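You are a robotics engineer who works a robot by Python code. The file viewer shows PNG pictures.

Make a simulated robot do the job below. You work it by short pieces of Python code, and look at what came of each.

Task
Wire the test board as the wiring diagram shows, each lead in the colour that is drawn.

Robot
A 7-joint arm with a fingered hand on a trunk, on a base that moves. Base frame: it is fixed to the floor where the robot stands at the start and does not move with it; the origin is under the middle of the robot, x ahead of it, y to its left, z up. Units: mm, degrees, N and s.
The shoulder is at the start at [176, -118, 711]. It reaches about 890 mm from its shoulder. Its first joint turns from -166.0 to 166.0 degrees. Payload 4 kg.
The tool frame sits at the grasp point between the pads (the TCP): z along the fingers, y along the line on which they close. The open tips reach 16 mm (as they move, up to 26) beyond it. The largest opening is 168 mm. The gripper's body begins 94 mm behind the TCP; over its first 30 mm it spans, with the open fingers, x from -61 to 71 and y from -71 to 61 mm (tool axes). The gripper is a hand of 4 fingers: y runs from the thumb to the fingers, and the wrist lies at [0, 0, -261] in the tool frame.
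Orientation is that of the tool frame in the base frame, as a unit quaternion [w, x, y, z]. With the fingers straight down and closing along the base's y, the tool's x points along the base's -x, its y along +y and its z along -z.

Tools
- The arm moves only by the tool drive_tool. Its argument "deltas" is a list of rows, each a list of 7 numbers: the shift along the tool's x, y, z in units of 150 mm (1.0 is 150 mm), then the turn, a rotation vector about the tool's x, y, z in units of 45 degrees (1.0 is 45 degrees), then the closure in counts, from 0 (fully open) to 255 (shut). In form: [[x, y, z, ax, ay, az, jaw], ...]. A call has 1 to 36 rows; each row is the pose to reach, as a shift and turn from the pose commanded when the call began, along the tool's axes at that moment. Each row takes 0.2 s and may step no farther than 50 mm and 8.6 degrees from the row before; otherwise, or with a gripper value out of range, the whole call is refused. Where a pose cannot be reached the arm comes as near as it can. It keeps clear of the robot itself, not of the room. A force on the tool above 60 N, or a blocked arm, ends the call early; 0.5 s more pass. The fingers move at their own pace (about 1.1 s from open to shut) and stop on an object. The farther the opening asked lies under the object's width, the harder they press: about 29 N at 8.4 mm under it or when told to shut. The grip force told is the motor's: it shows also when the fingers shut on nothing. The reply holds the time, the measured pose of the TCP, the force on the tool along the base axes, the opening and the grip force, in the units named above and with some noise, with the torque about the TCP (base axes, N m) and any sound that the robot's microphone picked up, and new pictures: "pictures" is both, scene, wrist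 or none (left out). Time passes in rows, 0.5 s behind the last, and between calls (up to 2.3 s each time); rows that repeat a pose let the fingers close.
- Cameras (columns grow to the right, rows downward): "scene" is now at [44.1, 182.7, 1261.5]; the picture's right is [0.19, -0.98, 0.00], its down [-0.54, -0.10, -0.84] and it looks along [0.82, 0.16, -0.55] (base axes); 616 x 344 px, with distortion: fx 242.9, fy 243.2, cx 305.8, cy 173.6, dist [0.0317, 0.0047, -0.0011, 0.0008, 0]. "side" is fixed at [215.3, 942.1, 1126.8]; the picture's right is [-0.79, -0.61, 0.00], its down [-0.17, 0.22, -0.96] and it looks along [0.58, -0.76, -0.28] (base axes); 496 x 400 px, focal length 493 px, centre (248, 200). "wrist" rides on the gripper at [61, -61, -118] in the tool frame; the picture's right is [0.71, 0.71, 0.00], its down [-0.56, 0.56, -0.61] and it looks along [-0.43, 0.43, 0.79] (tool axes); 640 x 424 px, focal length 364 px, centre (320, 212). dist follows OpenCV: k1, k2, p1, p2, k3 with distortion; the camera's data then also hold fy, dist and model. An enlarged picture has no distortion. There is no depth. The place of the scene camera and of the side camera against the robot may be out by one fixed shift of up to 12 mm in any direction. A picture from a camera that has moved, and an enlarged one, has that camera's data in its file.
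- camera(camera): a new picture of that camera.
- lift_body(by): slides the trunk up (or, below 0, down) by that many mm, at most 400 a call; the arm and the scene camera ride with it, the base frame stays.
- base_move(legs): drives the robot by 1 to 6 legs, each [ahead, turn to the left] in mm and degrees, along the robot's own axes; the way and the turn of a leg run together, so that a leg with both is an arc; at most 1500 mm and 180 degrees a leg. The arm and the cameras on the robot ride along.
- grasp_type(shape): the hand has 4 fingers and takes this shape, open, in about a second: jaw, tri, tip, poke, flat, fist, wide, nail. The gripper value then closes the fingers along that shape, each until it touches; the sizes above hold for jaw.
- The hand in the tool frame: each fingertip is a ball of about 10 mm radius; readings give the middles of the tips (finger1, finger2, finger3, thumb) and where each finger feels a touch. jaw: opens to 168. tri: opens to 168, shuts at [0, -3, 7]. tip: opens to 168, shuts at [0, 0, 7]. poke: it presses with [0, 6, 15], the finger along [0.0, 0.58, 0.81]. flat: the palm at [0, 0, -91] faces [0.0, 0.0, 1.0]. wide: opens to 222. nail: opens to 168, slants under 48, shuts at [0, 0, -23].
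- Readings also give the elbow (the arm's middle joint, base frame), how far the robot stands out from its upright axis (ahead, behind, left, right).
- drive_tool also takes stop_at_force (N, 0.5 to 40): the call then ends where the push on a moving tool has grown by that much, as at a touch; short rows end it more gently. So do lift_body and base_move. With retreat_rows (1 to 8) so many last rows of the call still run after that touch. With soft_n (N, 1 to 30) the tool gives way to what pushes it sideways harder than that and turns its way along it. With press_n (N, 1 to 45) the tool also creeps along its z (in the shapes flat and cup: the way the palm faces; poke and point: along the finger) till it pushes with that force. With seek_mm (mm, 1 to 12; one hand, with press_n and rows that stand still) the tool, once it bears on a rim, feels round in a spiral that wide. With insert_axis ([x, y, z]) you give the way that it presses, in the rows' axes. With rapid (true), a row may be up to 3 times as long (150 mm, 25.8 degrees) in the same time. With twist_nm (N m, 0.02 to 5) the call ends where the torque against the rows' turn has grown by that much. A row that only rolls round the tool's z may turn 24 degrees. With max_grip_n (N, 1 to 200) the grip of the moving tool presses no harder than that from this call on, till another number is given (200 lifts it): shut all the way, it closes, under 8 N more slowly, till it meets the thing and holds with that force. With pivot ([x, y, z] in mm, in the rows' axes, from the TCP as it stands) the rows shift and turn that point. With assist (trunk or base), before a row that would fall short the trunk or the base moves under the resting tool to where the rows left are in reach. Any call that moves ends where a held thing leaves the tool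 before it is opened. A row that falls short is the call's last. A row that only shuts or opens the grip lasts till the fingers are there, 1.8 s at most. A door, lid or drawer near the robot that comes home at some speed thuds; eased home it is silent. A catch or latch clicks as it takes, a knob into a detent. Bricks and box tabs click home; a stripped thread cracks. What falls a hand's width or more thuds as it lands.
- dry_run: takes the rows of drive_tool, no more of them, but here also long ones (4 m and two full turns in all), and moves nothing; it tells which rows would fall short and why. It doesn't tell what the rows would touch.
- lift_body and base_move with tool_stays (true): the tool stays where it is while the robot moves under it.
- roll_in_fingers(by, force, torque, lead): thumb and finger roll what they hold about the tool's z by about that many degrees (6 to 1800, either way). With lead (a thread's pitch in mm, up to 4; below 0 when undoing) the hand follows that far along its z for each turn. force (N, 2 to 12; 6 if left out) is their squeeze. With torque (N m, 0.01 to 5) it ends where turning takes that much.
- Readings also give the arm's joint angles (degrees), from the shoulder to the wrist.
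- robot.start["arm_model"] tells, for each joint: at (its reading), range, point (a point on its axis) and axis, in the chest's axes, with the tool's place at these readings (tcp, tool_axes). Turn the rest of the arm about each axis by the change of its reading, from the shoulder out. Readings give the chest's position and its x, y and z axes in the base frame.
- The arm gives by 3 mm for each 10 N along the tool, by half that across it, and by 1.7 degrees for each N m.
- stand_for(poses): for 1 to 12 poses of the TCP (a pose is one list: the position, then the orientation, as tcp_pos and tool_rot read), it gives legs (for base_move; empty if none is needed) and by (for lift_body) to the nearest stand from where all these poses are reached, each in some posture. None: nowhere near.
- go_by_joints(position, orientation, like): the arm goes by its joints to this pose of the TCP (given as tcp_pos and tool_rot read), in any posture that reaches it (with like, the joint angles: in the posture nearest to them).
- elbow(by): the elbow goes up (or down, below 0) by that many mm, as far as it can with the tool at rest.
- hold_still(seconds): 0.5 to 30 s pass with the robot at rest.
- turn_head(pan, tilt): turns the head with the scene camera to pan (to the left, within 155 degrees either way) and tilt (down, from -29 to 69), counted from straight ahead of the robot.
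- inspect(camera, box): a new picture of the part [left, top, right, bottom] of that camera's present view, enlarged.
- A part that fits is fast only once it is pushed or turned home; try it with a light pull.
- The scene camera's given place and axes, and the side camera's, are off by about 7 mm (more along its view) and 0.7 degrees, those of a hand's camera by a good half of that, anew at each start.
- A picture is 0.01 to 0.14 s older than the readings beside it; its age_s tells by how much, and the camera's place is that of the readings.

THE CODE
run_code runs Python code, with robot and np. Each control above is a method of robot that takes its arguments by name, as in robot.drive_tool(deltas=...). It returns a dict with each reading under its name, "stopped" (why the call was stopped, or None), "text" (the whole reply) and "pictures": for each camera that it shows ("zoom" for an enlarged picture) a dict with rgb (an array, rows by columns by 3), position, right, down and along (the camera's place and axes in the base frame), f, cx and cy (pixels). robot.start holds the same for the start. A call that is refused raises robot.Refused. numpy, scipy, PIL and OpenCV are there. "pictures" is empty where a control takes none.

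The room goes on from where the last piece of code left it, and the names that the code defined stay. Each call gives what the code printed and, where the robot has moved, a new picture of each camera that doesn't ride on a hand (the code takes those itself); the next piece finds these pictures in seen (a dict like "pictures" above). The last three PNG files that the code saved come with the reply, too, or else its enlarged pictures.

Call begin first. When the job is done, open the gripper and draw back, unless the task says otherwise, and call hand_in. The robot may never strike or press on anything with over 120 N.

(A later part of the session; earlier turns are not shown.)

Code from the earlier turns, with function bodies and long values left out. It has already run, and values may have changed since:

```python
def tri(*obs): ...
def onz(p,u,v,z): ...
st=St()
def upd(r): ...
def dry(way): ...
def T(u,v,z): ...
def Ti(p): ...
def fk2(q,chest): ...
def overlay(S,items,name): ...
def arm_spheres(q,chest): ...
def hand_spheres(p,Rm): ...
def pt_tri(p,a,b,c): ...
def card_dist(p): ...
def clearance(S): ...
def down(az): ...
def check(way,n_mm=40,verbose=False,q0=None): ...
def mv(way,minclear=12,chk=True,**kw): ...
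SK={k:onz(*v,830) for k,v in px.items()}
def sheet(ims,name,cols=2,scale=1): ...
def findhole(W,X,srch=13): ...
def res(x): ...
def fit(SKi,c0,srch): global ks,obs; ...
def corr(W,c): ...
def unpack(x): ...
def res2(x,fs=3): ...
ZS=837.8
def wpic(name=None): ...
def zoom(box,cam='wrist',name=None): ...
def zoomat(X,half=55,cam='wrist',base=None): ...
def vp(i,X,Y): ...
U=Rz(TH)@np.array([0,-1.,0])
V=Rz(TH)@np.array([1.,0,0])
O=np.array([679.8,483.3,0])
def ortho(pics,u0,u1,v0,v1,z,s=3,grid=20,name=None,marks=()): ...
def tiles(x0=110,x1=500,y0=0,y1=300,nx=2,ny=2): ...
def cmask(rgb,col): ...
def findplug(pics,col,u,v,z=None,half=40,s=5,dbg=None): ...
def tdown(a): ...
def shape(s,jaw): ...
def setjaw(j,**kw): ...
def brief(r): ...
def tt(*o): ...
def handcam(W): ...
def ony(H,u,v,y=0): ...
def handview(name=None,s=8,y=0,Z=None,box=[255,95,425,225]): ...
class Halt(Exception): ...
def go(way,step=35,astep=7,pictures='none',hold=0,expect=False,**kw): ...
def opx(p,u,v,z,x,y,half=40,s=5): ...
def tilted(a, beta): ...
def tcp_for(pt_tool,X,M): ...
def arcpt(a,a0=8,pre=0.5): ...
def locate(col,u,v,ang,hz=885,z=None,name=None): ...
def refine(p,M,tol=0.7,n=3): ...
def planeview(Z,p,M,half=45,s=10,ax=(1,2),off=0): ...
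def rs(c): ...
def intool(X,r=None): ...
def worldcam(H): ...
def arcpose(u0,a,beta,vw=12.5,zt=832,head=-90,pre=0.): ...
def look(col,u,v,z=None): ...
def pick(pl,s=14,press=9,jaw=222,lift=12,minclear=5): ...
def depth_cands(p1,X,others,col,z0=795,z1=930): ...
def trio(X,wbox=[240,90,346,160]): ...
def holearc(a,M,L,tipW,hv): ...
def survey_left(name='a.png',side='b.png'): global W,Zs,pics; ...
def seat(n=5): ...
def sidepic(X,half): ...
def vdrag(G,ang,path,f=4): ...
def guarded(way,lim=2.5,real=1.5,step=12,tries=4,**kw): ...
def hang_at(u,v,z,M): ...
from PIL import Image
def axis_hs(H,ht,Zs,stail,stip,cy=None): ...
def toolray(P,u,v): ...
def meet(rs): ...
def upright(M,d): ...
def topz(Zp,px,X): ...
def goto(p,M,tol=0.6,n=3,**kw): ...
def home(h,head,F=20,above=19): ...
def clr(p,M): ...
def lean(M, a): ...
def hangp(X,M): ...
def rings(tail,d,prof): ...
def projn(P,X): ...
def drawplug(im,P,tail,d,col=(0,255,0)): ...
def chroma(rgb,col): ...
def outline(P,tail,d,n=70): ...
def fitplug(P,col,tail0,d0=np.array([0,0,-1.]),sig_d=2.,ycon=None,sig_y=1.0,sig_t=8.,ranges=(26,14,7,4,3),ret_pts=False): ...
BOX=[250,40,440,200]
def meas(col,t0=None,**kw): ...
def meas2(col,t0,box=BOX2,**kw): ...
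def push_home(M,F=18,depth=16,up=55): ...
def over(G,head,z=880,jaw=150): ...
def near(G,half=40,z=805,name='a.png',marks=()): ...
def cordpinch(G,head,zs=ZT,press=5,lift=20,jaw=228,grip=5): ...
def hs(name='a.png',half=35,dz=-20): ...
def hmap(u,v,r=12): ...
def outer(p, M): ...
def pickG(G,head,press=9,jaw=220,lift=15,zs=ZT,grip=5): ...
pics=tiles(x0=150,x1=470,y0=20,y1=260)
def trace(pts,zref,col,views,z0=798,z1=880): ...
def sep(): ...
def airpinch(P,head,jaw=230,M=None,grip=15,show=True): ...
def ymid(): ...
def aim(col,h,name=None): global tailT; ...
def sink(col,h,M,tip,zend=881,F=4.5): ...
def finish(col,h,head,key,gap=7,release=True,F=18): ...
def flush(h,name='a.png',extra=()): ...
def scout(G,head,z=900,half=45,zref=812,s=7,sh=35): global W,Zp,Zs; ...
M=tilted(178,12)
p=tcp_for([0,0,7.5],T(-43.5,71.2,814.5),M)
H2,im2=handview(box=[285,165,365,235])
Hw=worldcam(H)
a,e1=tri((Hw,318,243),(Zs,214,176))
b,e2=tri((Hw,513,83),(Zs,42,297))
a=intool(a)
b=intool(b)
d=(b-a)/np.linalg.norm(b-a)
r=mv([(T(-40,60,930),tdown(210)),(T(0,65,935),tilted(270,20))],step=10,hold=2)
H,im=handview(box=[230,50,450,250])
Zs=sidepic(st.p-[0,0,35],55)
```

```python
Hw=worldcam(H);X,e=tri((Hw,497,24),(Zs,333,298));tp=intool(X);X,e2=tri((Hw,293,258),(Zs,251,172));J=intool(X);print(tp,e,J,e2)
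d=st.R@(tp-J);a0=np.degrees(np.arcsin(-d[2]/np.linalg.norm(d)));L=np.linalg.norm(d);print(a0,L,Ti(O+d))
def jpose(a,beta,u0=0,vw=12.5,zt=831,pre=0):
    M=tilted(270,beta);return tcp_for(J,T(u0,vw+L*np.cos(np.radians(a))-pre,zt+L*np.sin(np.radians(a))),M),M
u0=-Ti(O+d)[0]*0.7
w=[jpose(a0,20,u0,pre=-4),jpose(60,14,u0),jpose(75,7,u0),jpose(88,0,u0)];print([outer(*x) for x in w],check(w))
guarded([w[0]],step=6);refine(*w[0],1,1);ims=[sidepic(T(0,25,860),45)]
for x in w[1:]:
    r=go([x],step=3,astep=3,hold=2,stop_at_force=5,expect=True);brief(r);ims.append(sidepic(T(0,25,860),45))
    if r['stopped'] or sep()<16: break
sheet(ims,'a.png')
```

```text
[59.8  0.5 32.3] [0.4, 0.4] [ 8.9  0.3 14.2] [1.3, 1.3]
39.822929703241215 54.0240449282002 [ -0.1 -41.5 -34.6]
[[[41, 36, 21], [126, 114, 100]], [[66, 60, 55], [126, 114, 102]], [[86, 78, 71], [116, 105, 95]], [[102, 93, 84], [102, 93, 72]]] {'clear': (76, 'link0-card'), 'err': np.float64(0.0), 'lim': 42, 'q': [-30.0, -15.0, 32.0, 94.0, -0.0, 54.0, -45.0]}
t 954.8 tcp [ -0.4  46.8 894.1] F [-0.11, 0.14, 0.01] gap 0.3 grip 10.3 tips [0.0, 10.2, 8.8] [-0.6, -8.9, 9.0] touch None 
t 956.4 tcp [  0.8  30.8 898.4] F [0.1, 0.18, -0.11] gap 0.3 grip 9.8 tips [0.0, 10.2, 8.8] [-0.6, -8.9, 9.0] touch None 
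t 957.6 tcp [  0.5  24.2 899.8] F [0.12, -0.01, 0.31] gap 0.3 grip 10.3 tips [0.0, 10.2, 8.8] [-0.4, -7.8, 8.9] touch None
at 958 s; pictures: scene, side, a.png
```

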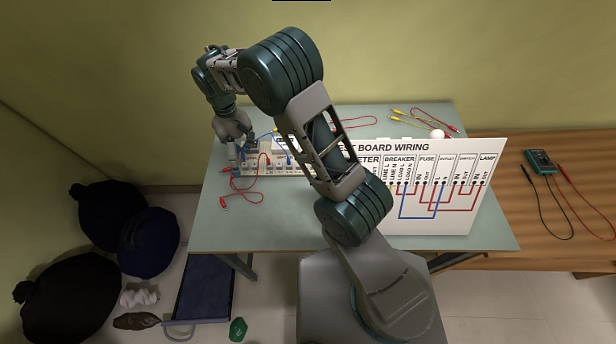

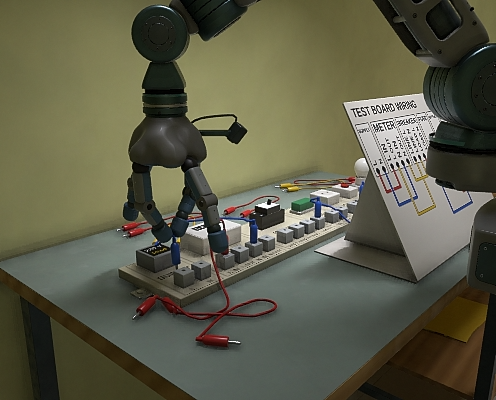

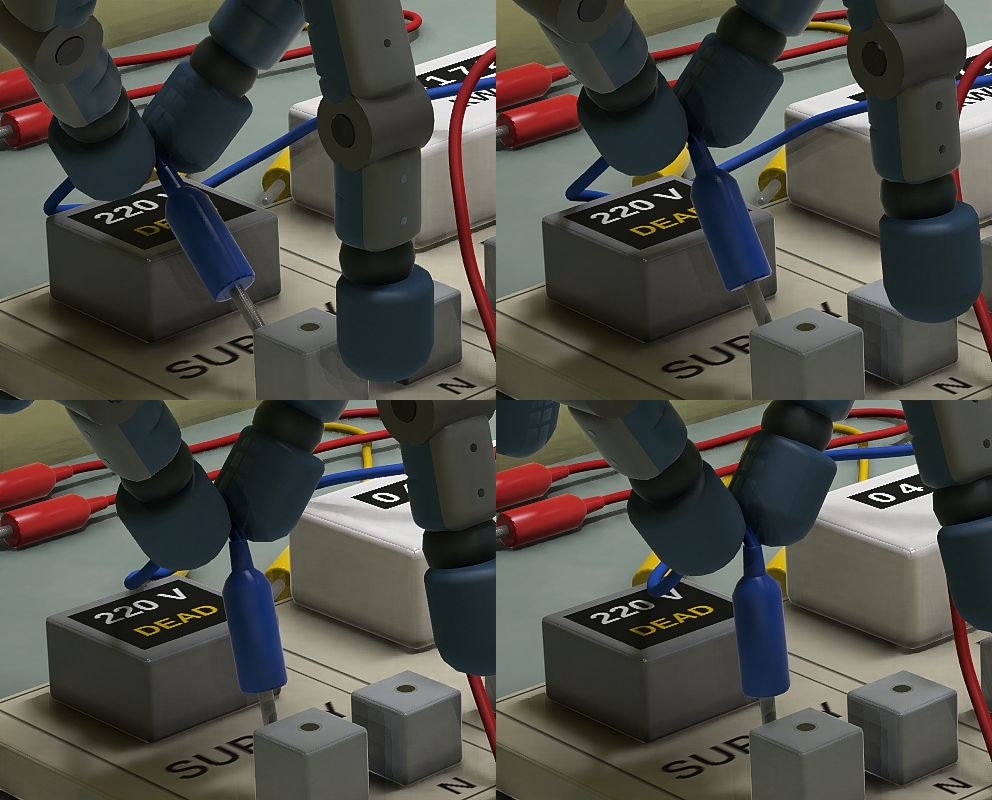

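```python
M=tdown(270);tailT=np.array([9,0.5,13.]);h=SK['SN'];p=hangp(h+[0,0,18],M)
mv([(st.p+3*V+[0,0,22],M),(p+[0,0,3],M),(p,M)],step=7,hold=5);brief(st.r)
H,im=handview(box=BOX);Zs=sidepic(h+[0,0,45],35);sheet([im,Zs],'a.png')
```

```text
t 961.0 tcp [ 35.   10.1 924.6] F [-0.22, -0.06, -0.37] gap 0.3 grip 9.8 tips [0.0, 10.2, 8.8] [0.6, -8.5, 9.6] touch None
at 961 s; pictures: scene, side, a.png
```

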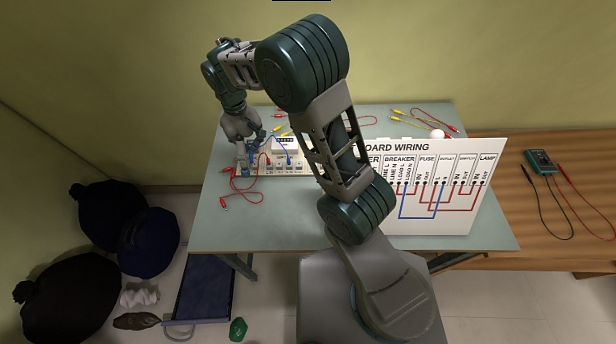

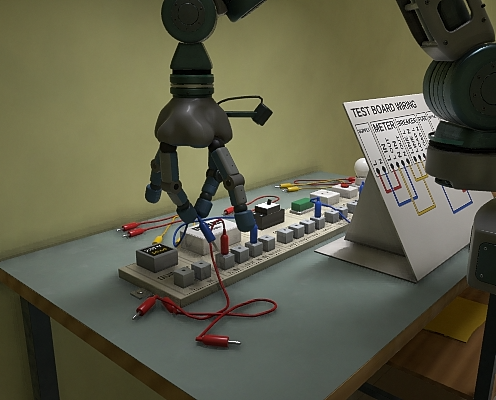

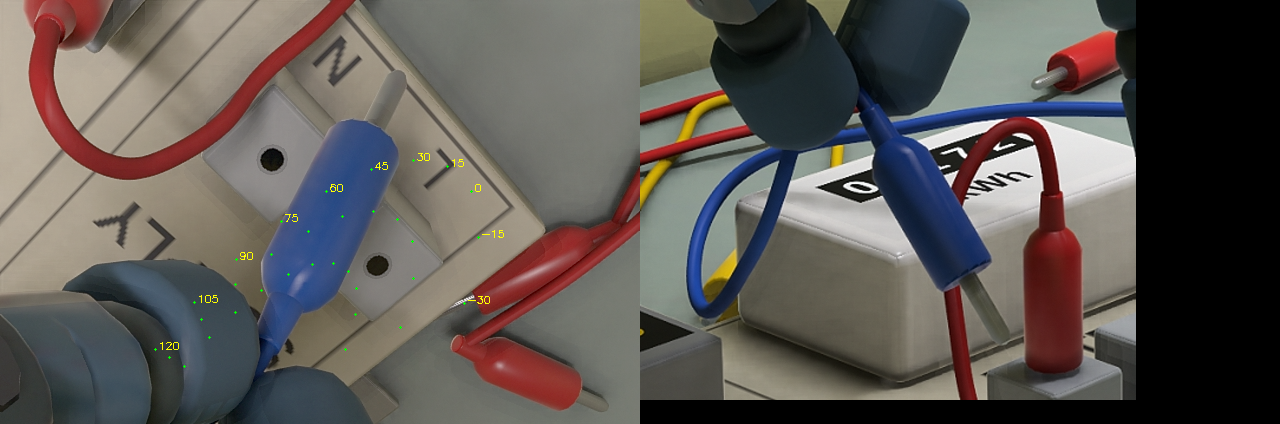

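```python
Hw=worldcam(H);X,e=tri((Hw,399,74),(Zs,365,342));tp=intool(X);X,e2=tri((Hw,274,335),(Zs,233,112));J=intool(X);print(tp,e,J,e2)
dT=(tp-J)/np.linalg.norm(tp-J);print(np.degrees(np.arctan2(dT[2],dT[0])),dT)
M=tilted(258,38);p=tcp_for(tp,h+[0,0,16],M);print(outer(p-[0,0,36],M),check([(p,M)]))
mv([(p+[0,0,8],M),(p,M)],step=6,astep=5,hold=4);brief(st.r)
H,im=handview(box=BOX);Zs=sidepic(h+[0,0,42],32);sheet([im,Zs],'a.png')
```

```text
[42.8 -2.9 58.5] [0.1, 0.1] [ 8.6  0.3 16.2] [0.1, 0.1]
51.065023992885436 [ 0.6 -0.1  0.8]
[[14, 13, 15], [126, 112, 95]] {'clear': (78, 'link0-card'), 'err': np.float64(0.0), 'lim': 21, 'q': [-44.0, -29.0, 19.0, 126.0, 42.0, 23.0, -27.0]}
t 964.2 tcp [ 30.7  -2.1 927.2] F [0.17, -0.08, -0.41] gap 0.3 grip 10.3 tips [0.0, 10.2, 8.8] [0.6, -8.5, 9.6] touch None
at 964 s; pictures: scene, side, a.png
```

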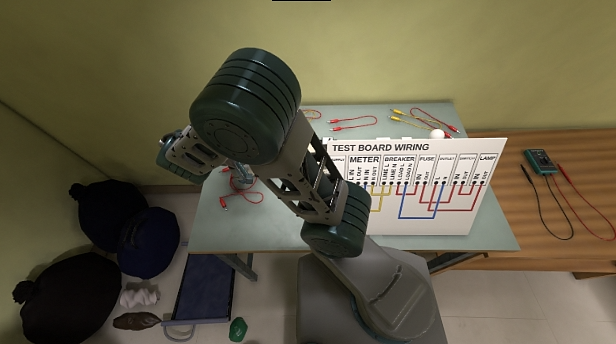

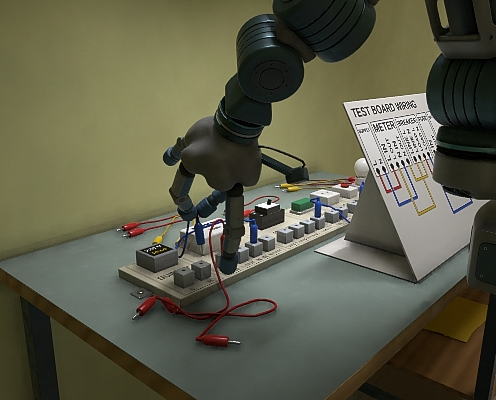

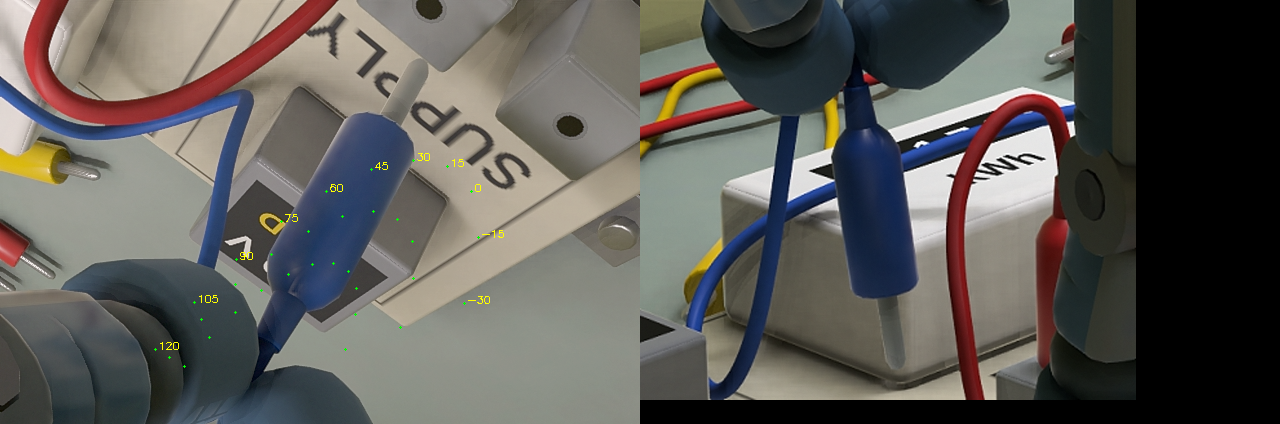

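```python
Hw=worldcam(H);X,e=tri((Hw,421,60),(Zs,257,367));tp=intool(X);X2,e2=tri((Hw,268,343),(Zs,216,89));J=intool(X2);print(tp,e,J,e2,Ti(X),Ti(X2))
hS=onz(Hw,429,6,ZS);print(Ti(hS))
p=tcp_for(tp,hS+[0,0,3],M);goto(p,M,step=4);upd(robot.hold_still(seconds=0.6));print(Ti(st.p+st.R@tp))
H,im=handview(box=[330,20,440,100]);Zs=sidepic(hS+[0,0,8],14);sheet([im,Zs],'a.png')
```

```text
[47.  -3.  55.2] [0.3, 0.3] [ 7.4  0.6 16.5] [0.5, 0.5] [ 32.8  -6.  854.8] [ 31.    2.1 909.6]
[ 35.1  -0.6 837.8]
[ 36.2   0.4 841.5]
at 968 s; pictures: scene, side, a.png
```

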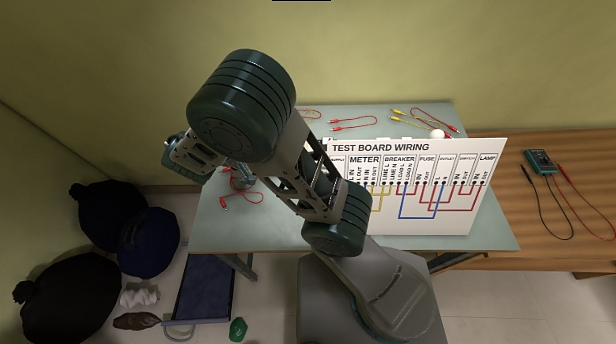

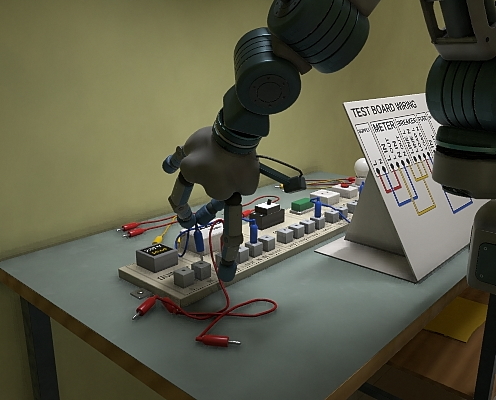

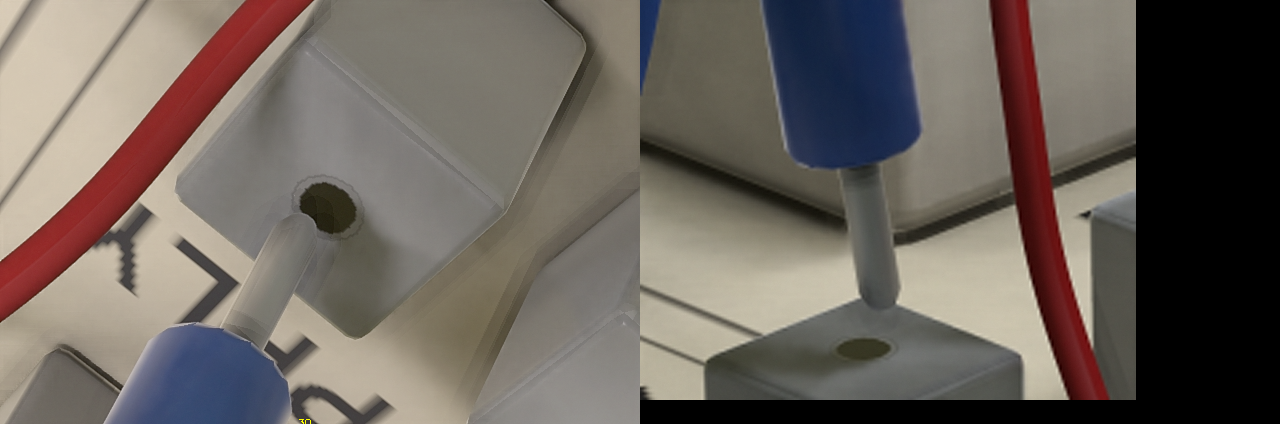

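```python
Hw=worldcam(H);X,e=tri((Hw,304,216),(Zs,240,306));Y,e2=tri((Hw,328,208),(Zs,223,349));print(Ti(X),e,Ti(Y),e2)
er=Y-X;er[2]=0;p=st.p+er;goto(p,M);dz=X[2]-Y[2]
r=go([(p-[0,0,dz+3],M)],step=1,hold=1);brief(r);ims=[zoom([280,20,440,200]),sidepic(hS+[0,0,30],25)]
Jw=st.p+st.R@J;er=Y-Jw;er[2]=0;print(Ti(O+er));p=st.p+er-[0,0,1.5]
r=go([(p,M)],step=1.5,hold=1);brief(r);ims+=[zoom([280,20,440,200]),sidepic(hS+[0,0,30],25)]
sheet(ims,'a.png');hS=Y
```

```text
[ 37.1   0.1 841.1] [0.1, 0.1] [ 35.5   1.  837.3] [0.2, 0.2]
t 973.6 tcp [ 31.4   5.9 907.7] F [-0.7, -0.3, -0.3] gap 0.3 grip 9.4 tips [0.0, 10.2, 8.8] [0.6, -8.5, 9.6] touch None 
[ 3.7 -9.2  0. ]
t 975.2 tcp [ 36.3  -3.2 906.2] F [0.7, 0.8, 1.1] gap 0.3 grip 9.8 tips [0.0, 10.2, 8.8] [0.6, -8.5, 9.6] touch None
at 975 s; pictures: scene, side, a.png
```

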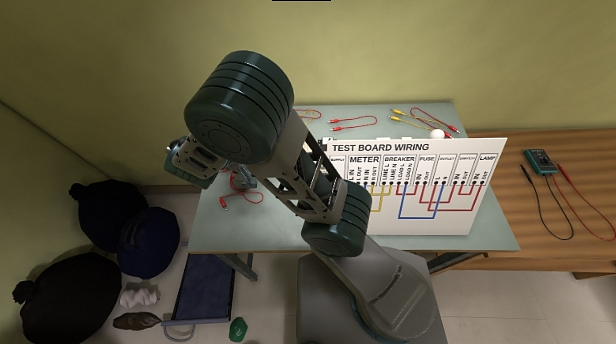

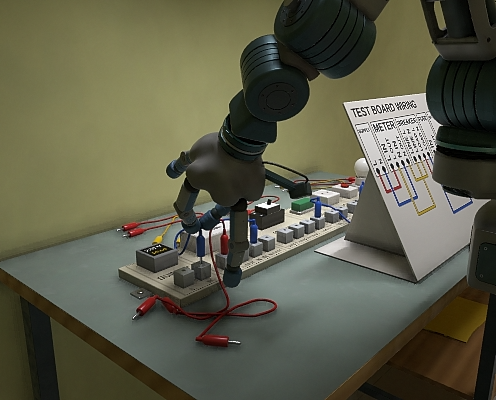

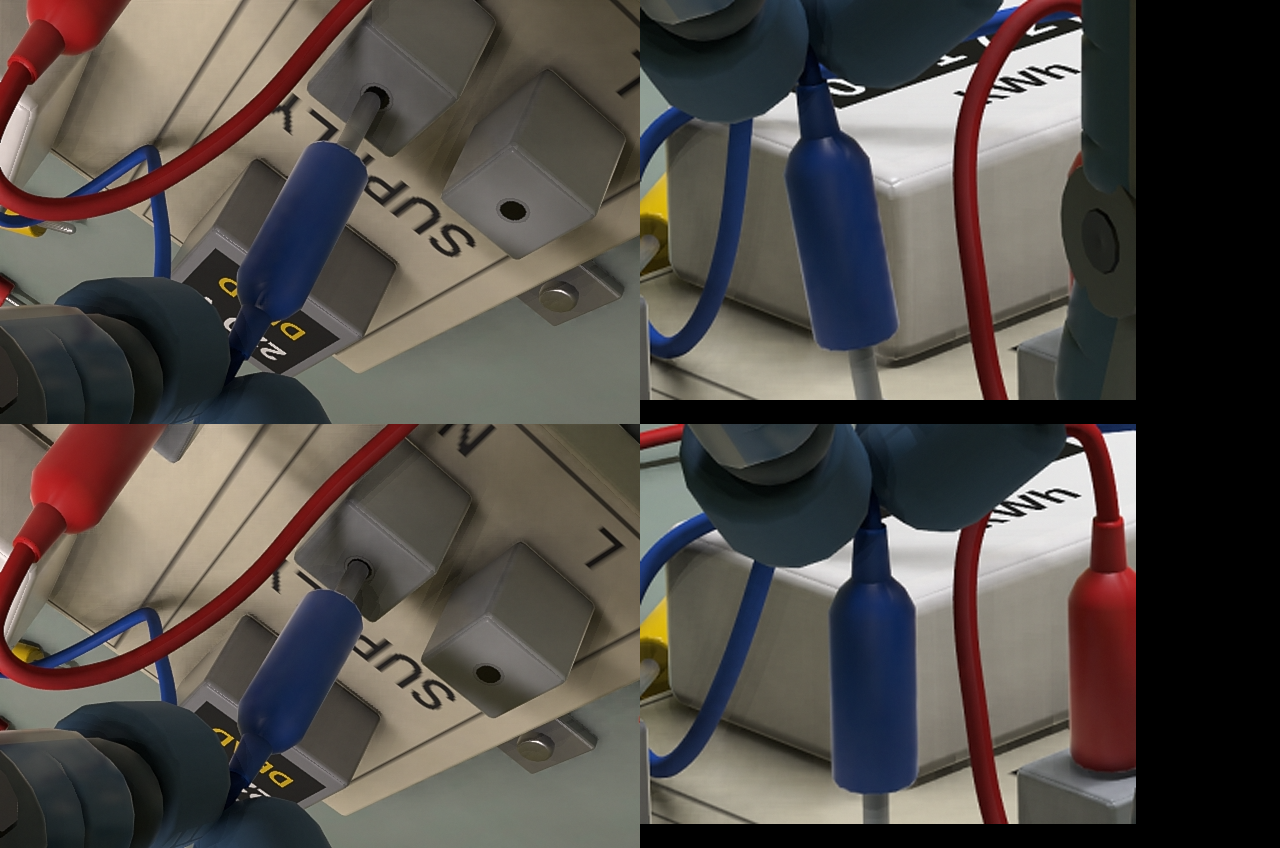

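```python
r=go([(st.p-[0,0,8],M)],step=1,hold=2,stop_at_force=4.5,expect=True);brief(r);print(r['stopped'])
Zs=sidepic(hS+[0,0,25],30);sheet([zoom([280,20,440,200]),Zs],'a.png')
```

```text
t 977.4 tcp [ 35.4  -4.3 898.2] F [0.31, -0.1, 4.46] gap 0.3 grip 10.1 tips [-0.1, 9.1, 9.0] [0.6, -8.5, 9.6] touch None 
None
at 977 s; pictures: scene, side, a.png
```

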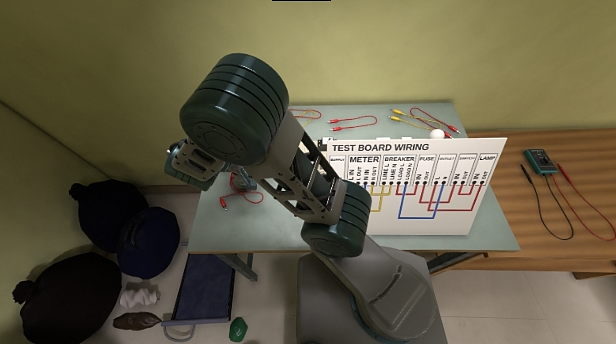

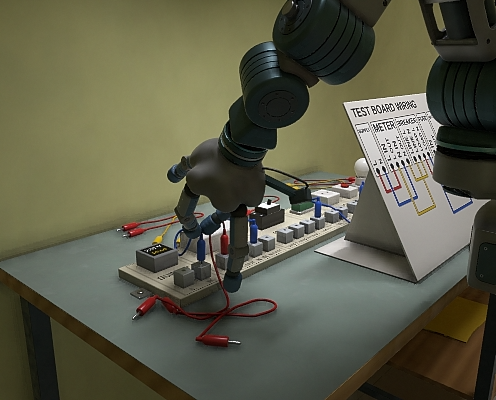

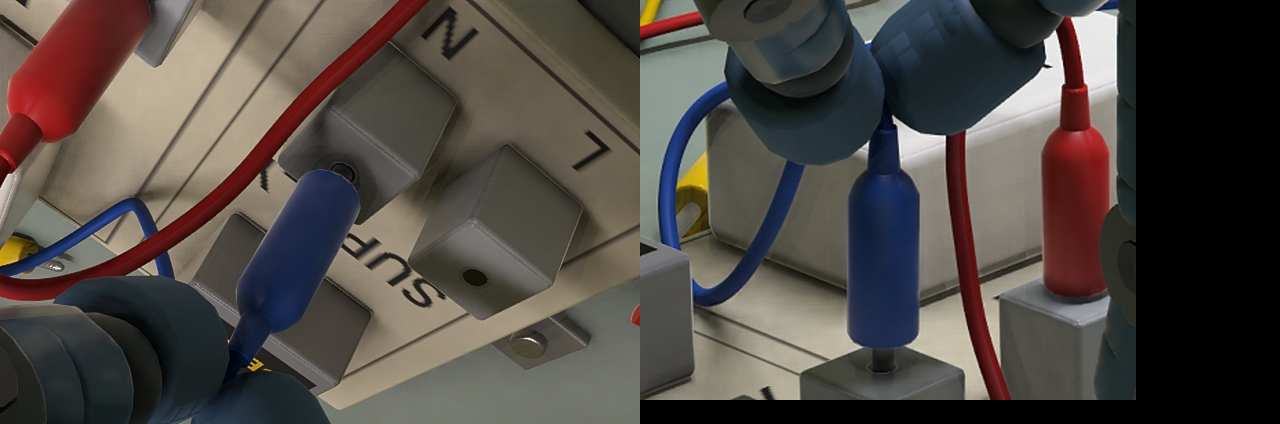

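```python
go([(st.p+[0,0,1],None)],hold=1);setjaw(215,max_grip_n=200,n=2)
mv([(T(33,0,900),tilted(270,15)),(T(34,0,892),tdown(312))],step=6,astep=5,hold=1)
hS=T(34.6,0,ZS);o1=finish('b',hS,312,'SN',gap=6,release=False);flush(hS,extra=[o1])
```

```text
outer [[62, 53, 44], [62, 46, 32]]
tail [ 33.7  -0.9 884. ] dir [0.009, 0.001] axis at pinch (tool) [-0.  -0.5  6. ] 62 0.1
contact [0.  0.3 6.7] tips [0.  1.1 6.3] rel [ 0.  -0.8  0.3] grip 26.2 F [0.07, -0.38, -0.23]
t 993.4 tcp [ 34.   -0.2 862. ] F [-0.5, 0.2, 4.4] gap 8.7 grip 26.1 tips [0.5, 12.1, 5.7] [-0.3, -11.4, 6.2] touch [None, [-0.2, 6.0, 6.0], None, [1.0, -6.1, 5.8]] 
went 8.0 stopped
at 997 s; pictures: scene, side, a.png
```

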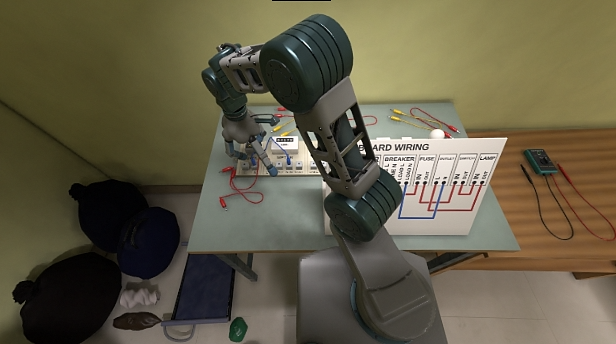

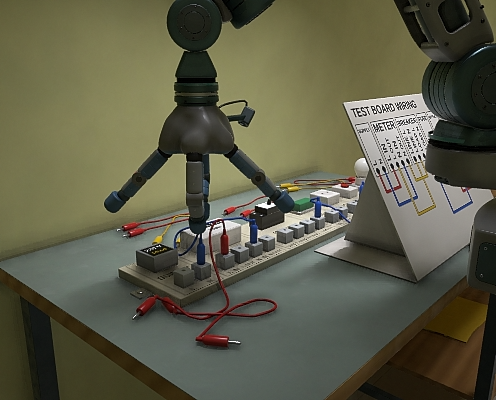

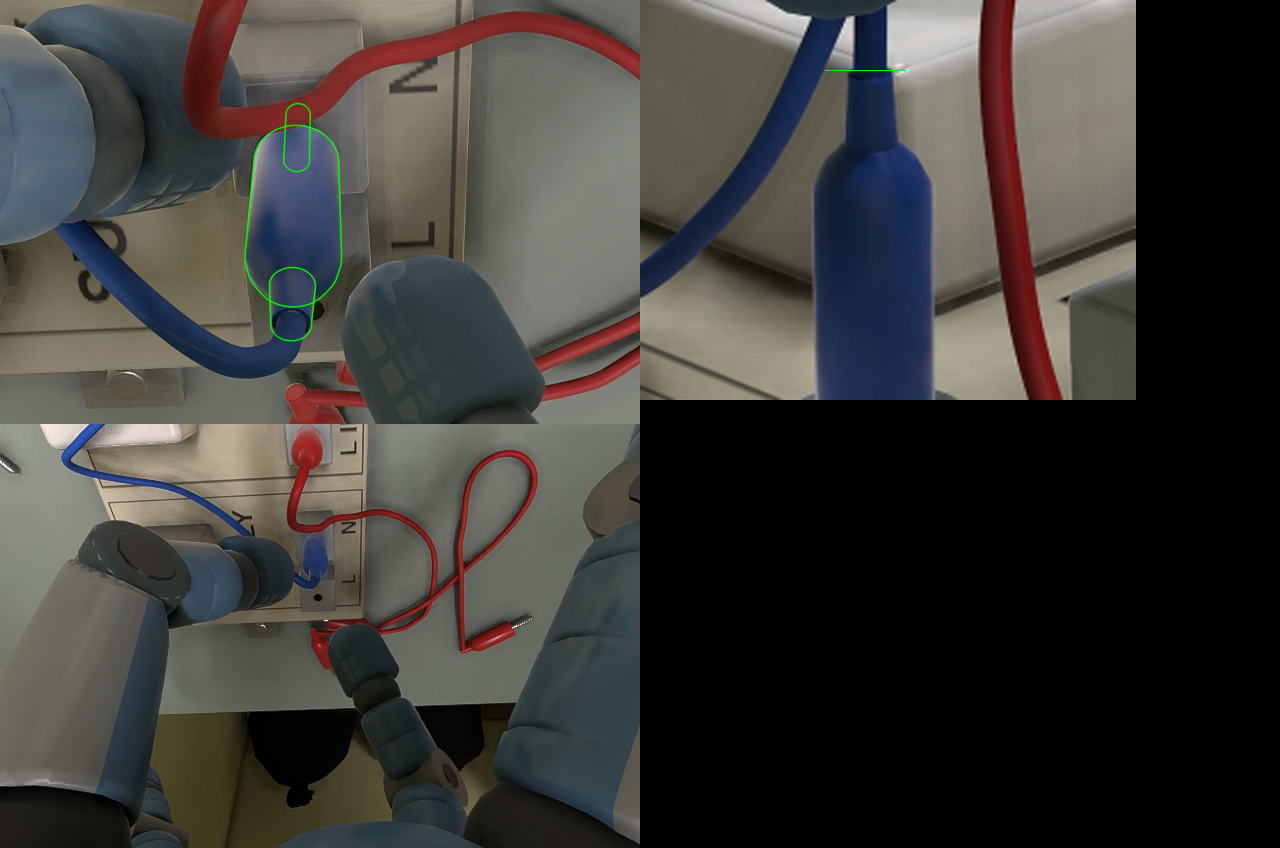

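```python
hL=T(84.7,-0.2,ZS);M=tdown(0)
mv([(T(34,-5,960),tdown(312),215),(T(84,0,960),M,215)],hold=1)
W=wpic();Zs=sidepic(T(85,10,870),55);sheet([W,Zs],'a.png')
```

```text
at 999 s; pictures: scene, side, a.png
```

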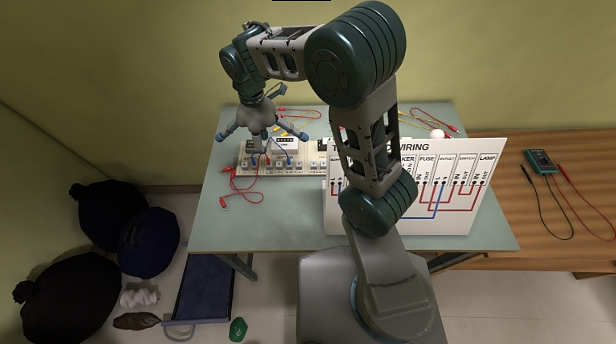

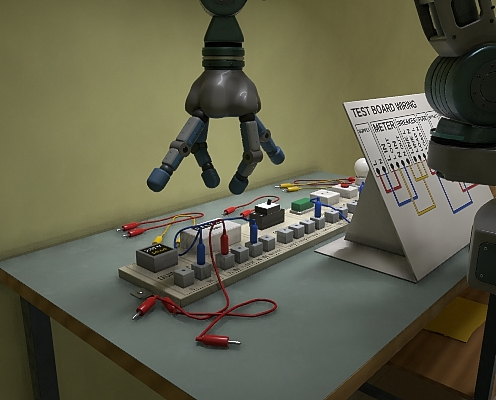

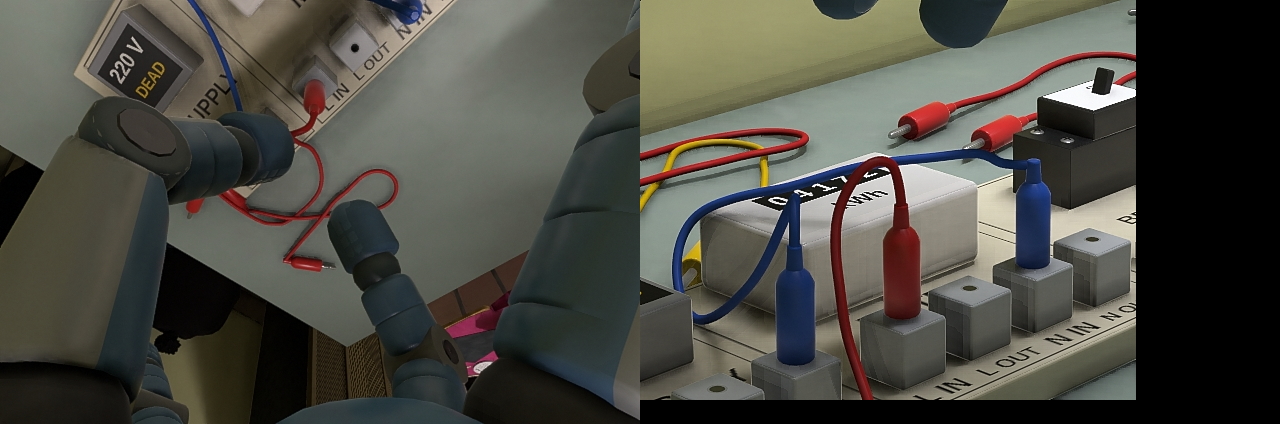

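```python
guarded([(T(84.7,0,872),M,215)],step=8,minclear=5)
o1=finish('r',hL,0,'MLI',gap=1,release=False);flush(hL,extra=[o1])
```

```text
outer [[31, 15, 6], [54, 41, 6]]
tail [ 84.6  -0.8 879. ] dir [-0.001, 0.003] axis at pinch (tool) [0.  0.8 6. ] 65 0.08
contact [0.2 1.4 6. ] tips [-0.1  0.8  6. ] rel [ 0.3  0.6 -0.1] grip 26.2 F [-0.67, -0.84, -2.29]
t 1012.4 tcp [ 83.8   0.6 858.4] F [-1.0, -2.4, 4.7] gap 8.0 grip 26.2 tips [-0.2, 13.0, 6.5] [0.9, -11.2, 6.3] touch [None, [0.4, 7.6, 6.2], None, [0.1, -4.8, 6.2]] 
went 3.1 stopped
at 1017 s; pictures: scene, side, a.png
```

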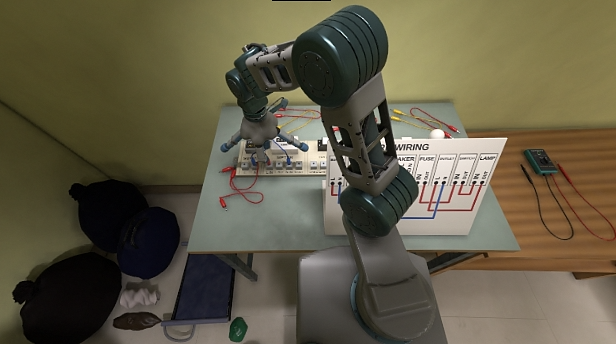

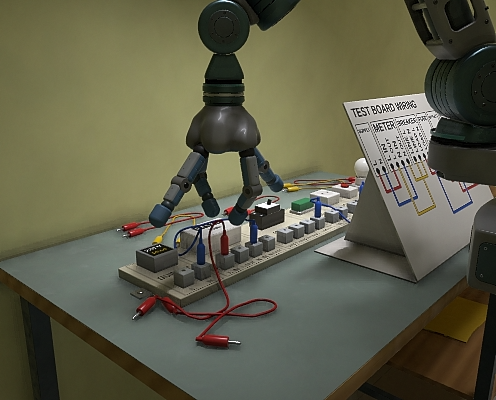

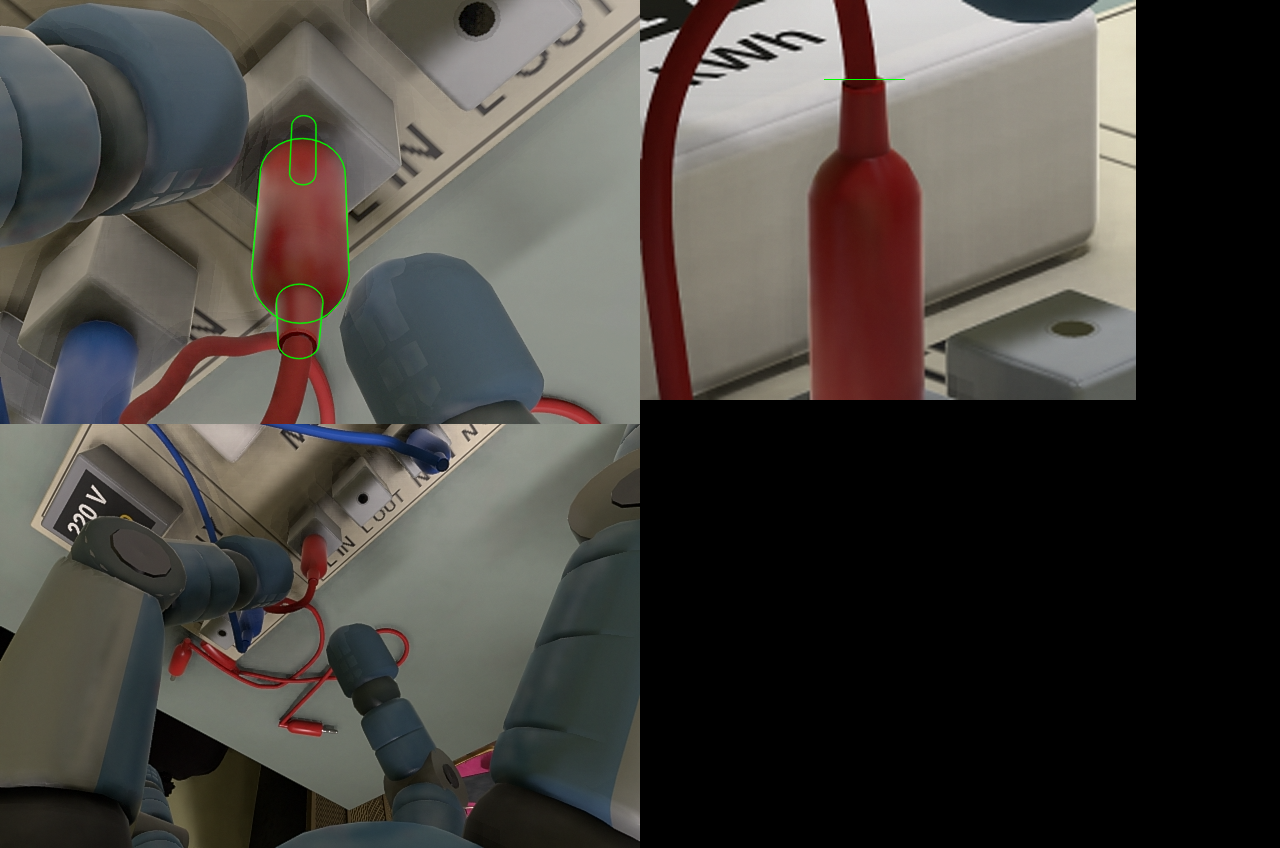

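```python
mv([(T(84,-10,965),tdown(0),215),(T(-40,-110,960),tdown(303),150)])
pl=locate('r',-61,-126,303,name='a.png');G=pl['F']-pl['d']*20.5;print(G)
pickG(G,pl['ang']);seat(1);H,Zs=hs('b.png',30,-10)
```

```text
F [ -51.9 -143. ] ang -57.5 w 13.3
[ -63.  -125.7]
t 1027.8 tcp [ -61.9 -124.6  817.5] F [-0.16, -0.93, 7.48] gap 23.8 grip 0.0 tips [-0.4, 21.3, 6.3] [0.5, -21.2, 6.0] touch [None, [1.8, 22.7, 16.7], None, [1.3, -21.4, 16.4]] 
t 1029.8 tcp [ -62.5 -124.9  816.3] F [0.32, -0.9, 8.57] gap 10.8 grip 4.6 tips [0.8, 14.0, 6.5] [-0.5, -13.2, 6.6] touch [None, [1.3, 10.4, 12.4], None, [1.3, -10.0, 14.0]] 
t 1030.8 tcp [ -62.5 -125.9  831.2] F [0.3, 0.0, -0.2] gap 10.1 grip 4.6 tips [0.8, 14.0, 6.5] [-0.5, -13.2, 6.6] touch [None, [0.1, 7.4, 9.6], None, [-0.1, -5.7, 9.1]] 
[[111.2, 0.7, -1.9], [0.8, 14.0, 6.5], [-102.1, 1.0, 2.2], [-0.5, -13.2, 6.6]]
contact [-0.1 -0.5  9.6] tips [0.2 0.4 6.5] rel [-0.3 -0.9  3.1] grip 5.6 F [-0.15, 0.17, -0.49]
at 1031 s; pictures: scene, side, a.png, b.png
```

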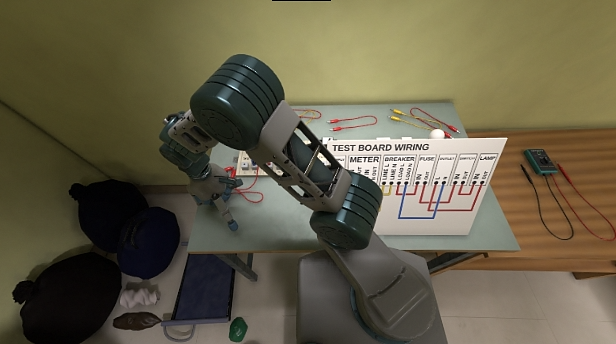

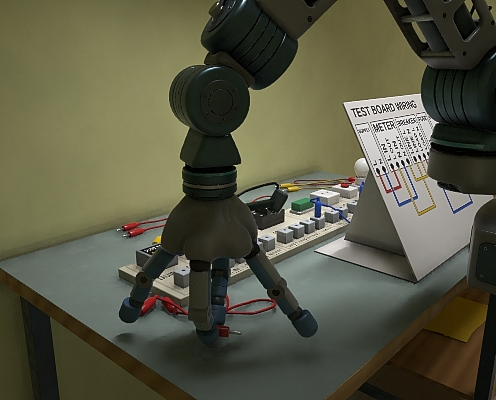

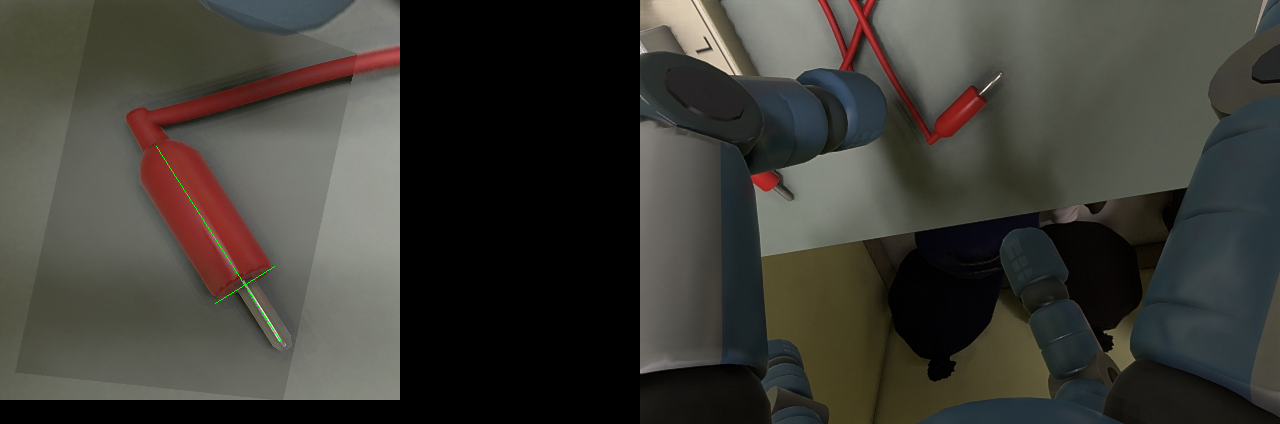

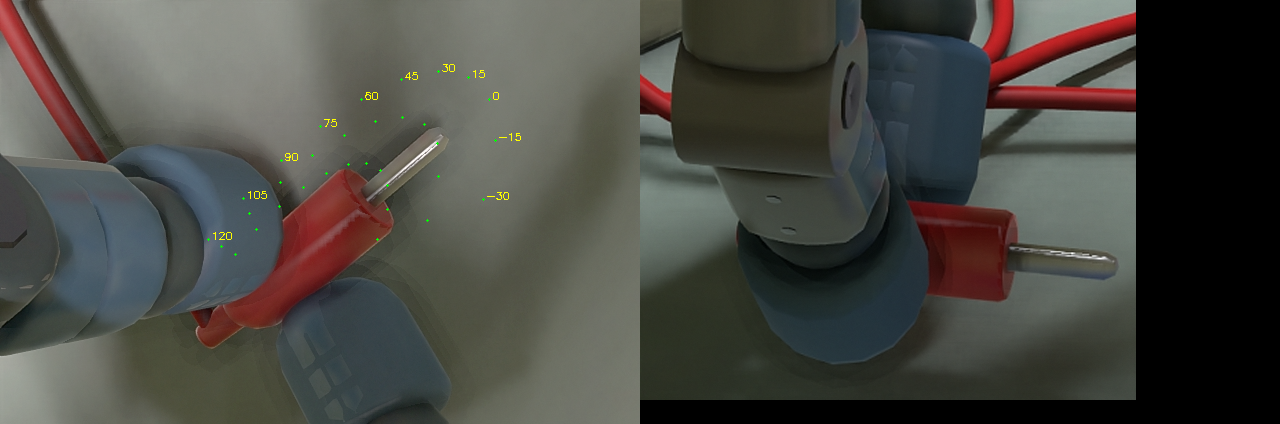

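```python
def held(): return st.r['finger_gap']>4
w=[(T(-50,-125,890),tdown(300)),(T(10,-135,925),tdown(240)),(T(80,-125,930),tdown(170)),(T(150,-100,925),tdown(115)),(T(195,-60,900),tdown(95))]
print([check(w[:k])['clear'] for k in range(1,6)],check(w))
for a in (w[:2],w[2:3],w[3:]):
    r=mv(a,step=10,astep=5);brief(r);assert held()
W=wpic();sheet([W,sidepic(T(70,-60,830),100)],'a.png')
```

```text
[(82, 'link0-card'), (82, 'link0-card'), (50, 'outer-card'), (47, 'outer-card'), (18, 'palm-card')] {'clear': (18, 'palm-card'), 'err': np.float64(0.0), 'lim': 5, 'q': [-37.0, 15.0, -1.0, 141.0, -0.0, 39.0, 107.0]}
t 1035.5 tcp [   9.9 -133.3  925.5] F [0.8, -0.7, -0.5] gap 10.0 grip 5.0 tips [0.8, 14.0, 6.5] [-0.5, -13.2, 6.6] touch [None, [0.0, 7.2, 8.8], None, [-0.3, -4.2, 8.8]] 
t 1038.6 tcp [  80.1 -126.6  929.6] F [-0.6, -0.5, -0.3] gap 10.0 grip 5.0 tips [0.8, 14.0, 6.5] [-0.5, -13.2, 6.6] touch [None, [0.7, 7.3, 9.6], None, [0.5, -6.0, 9.1]] 
clearance now (20, 'palm-card')
t 1042.5 tcp [194.9 -56.9 899.1] F [-0.6, 0.5, -0.2] gap 8.6 grip 5.1 tips [0.8, 14.0, 6.5] [0.6, -10.9, 5.9] touch [None, [-0.2, 7.7, 10.4], None, [0.0, -5.1, 9.3]]
at 1042 s; pictures: scene, side, a.png
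```

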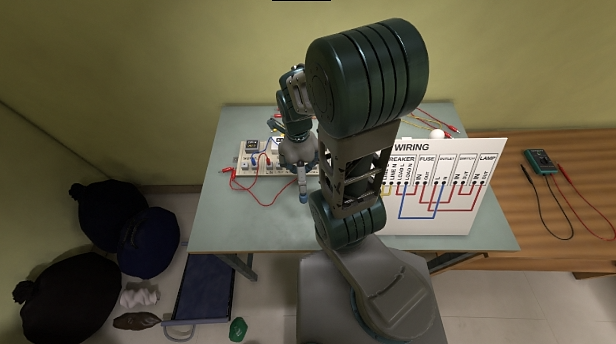

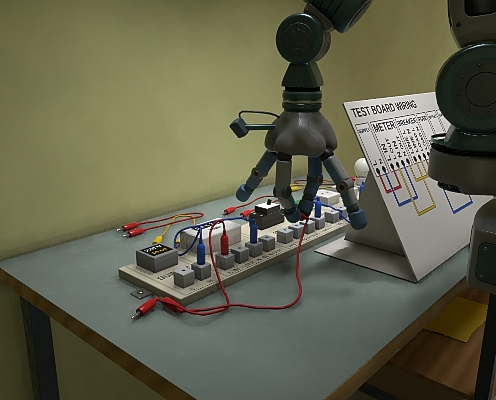

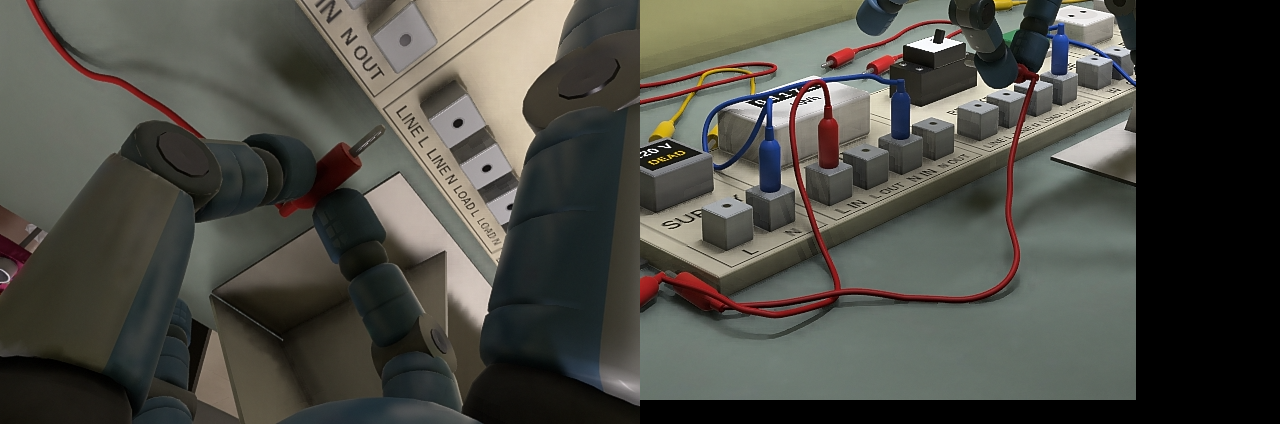

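```python
def putdown(G,head,zs,jaw=218):
    M=tdown(head);print('outer',outer(T(*G,zs+18.3),M))
    mv([(T(*G,max(zs+45,min(st.p[2],zs+70))),M)],step=8,minclear=5);guarded([(T(*G,zs+27),M)],step=5,minclear=5);refine(T(*G,zs+27),M,1,2)
    r=go([(T(*G,zs+14),M)],step=1.5,stop_at_force=2.2,expect=True);brief(r)
    setjaw(jaw,max_grip_n=200,n=2);go([(st.p+[0,0,40],M)],step=10)
print(check([(T(212,-24,880),tdown(90)),(T(212,-24,830),tdown(90))]),check([(T(205,-24,880),tdown(90)),(T(200,-54,820),tdown(80))]))
putdown(np.array([212,-24.]),90,812)
mv([(T(200,-40,895),tdown(95),150)],hold=2);scout((205,-50),95,zref=815)
```

```text
{'clear': (19, 'palm-card'), 'err': np.float64(0.0), 'lim': 8, 'q': [-33.0, 14.0, 18.0, 138.0, 0.0, 25.0, 108.0]} {'clear': (6, 'pitch-card'), 'err': np.float64(0.0), 'lim': 5, 'q': [-37.0, 17.0, 17.0, 142.0, 0.0, 20.0, 120.0]}
outer [[20, 11, 2], [33, 24, 15]]
t 1044.0 tcp [205.2 -34.8 887.9] F [1.0, 0.3, 0.5] gap 0.0 grip 4.5 tips [-0.2, 10.9, 6.8] [-0.1, -9.1, 7.0] touch None 
Traceback (most recent call last):
  File "code192", line 8, in <module>
    putdown(np.array([212,-24.]),90,812)
    ~~~~~~~^^^^^^^^^^^^^^^^^^^^^^^^^^^^^
  File "code192", line 4, in putdown
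    mv([(T(*G,max(zs+45,min(st.p[2],zs+70))),M)],step=8,minclear=5);guarded([(T(*G,zs+27),M)],step=5,minclear=5);refine(T(*G,zs+27),M,1,2)
    ~~^^^^^^^^^^^^^^^^^^^^^^^^^^^^^^^^^^^^^^^^^^^^^^^^^^^^^^^^^^^^^
  File "code18", line 19, in mv
    r=go(way,**kw)
  File "code34", line 9, in go
    if not(expect and 'as much as was asked' in r['stopped']): brief(r);raise Halt(r['stopped'])
                                                                        ^^^^^^^^^^^^^^^^^^^^^^^^
Halt: stopped in row 6: the held thing left the tool; the commanded pose is now the measured one
at 1044 s; pictures: scene, side
```

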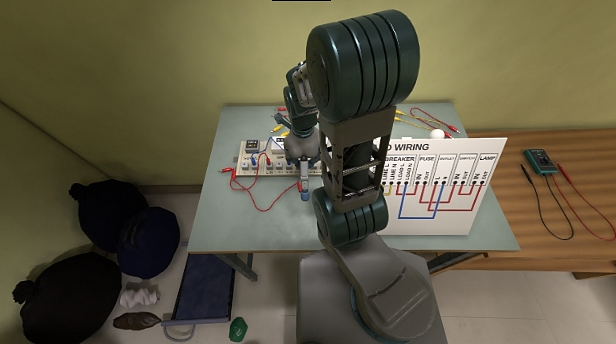

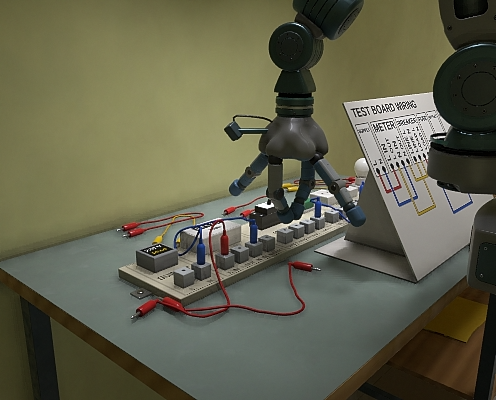

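```python
mv([(T(160,-50,930),tdown(130),100),(T(110,-100,1000),tdown(205),0)],hold=2,max_grip_n=200)
Zs=sidepic(T(80,-70,810),100);Image.fromarray(Zs['rgb']).resize((868,700),Image.LANCZOS).save('b.png')
pics=tiles(x0=60,x1=560,y1=280);W=pics[0];ortho(pics,-110,270,-170,30,806,s=3,name='a.png')
```

```text
Traceback (most recent call last):
  File "code193", line 2, in <module>
    mv([(T(160,-50,930),tdown(130),100),(T(110,-100,1000),tdown(205),0)],hold=2,max_grip_n=200)
    ~~^^^^^^^^^^^^^^^^^^^^^^^^^^^^^^^^^^^^^^^^^^^^^^^^^^^^^^^^^^^^^^^^^^^^^^^^^^^^^^^^^^^^^^^^^
  File "code18", line 18, in mv
    if c['clear'][0]<minclear or c['err']>3: raise RuntimeError(str(c))
                                             ^^^^^^^^^^^^^^^^^^^^^^^^^^
RuntimeError: {'clear': (-1, 'outer-card'), 'err': np.float64(0.0), 'lim': 10, 'q': [-31.0, -17.0, -10.0, 128.0, 0.0, 62.0, 22.0]}
at 1044 s; pictures: none, as the robot has not moved
```

```python
mv([(T(150,-45,925),tdown(100),100),(T(80,-70,985),tdown(130),50),(T(80,-100,1000),tdown(215),0)],hold=2,max_grip_n=200)
Zs=sidepic(T(80,-70,810),100);Image.fromarray(Zs['rgb']).resize((868,700),Image.LANCZOS).save('b.png')
pics=tiles(x0=40,x1=520,y1=280);W=pics[0];ortho(pics,-110,270,-170,30,806,s=3,name='a.png')
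```

```text
at 1049 s; pictures: scene, side, b.png, a.png
```

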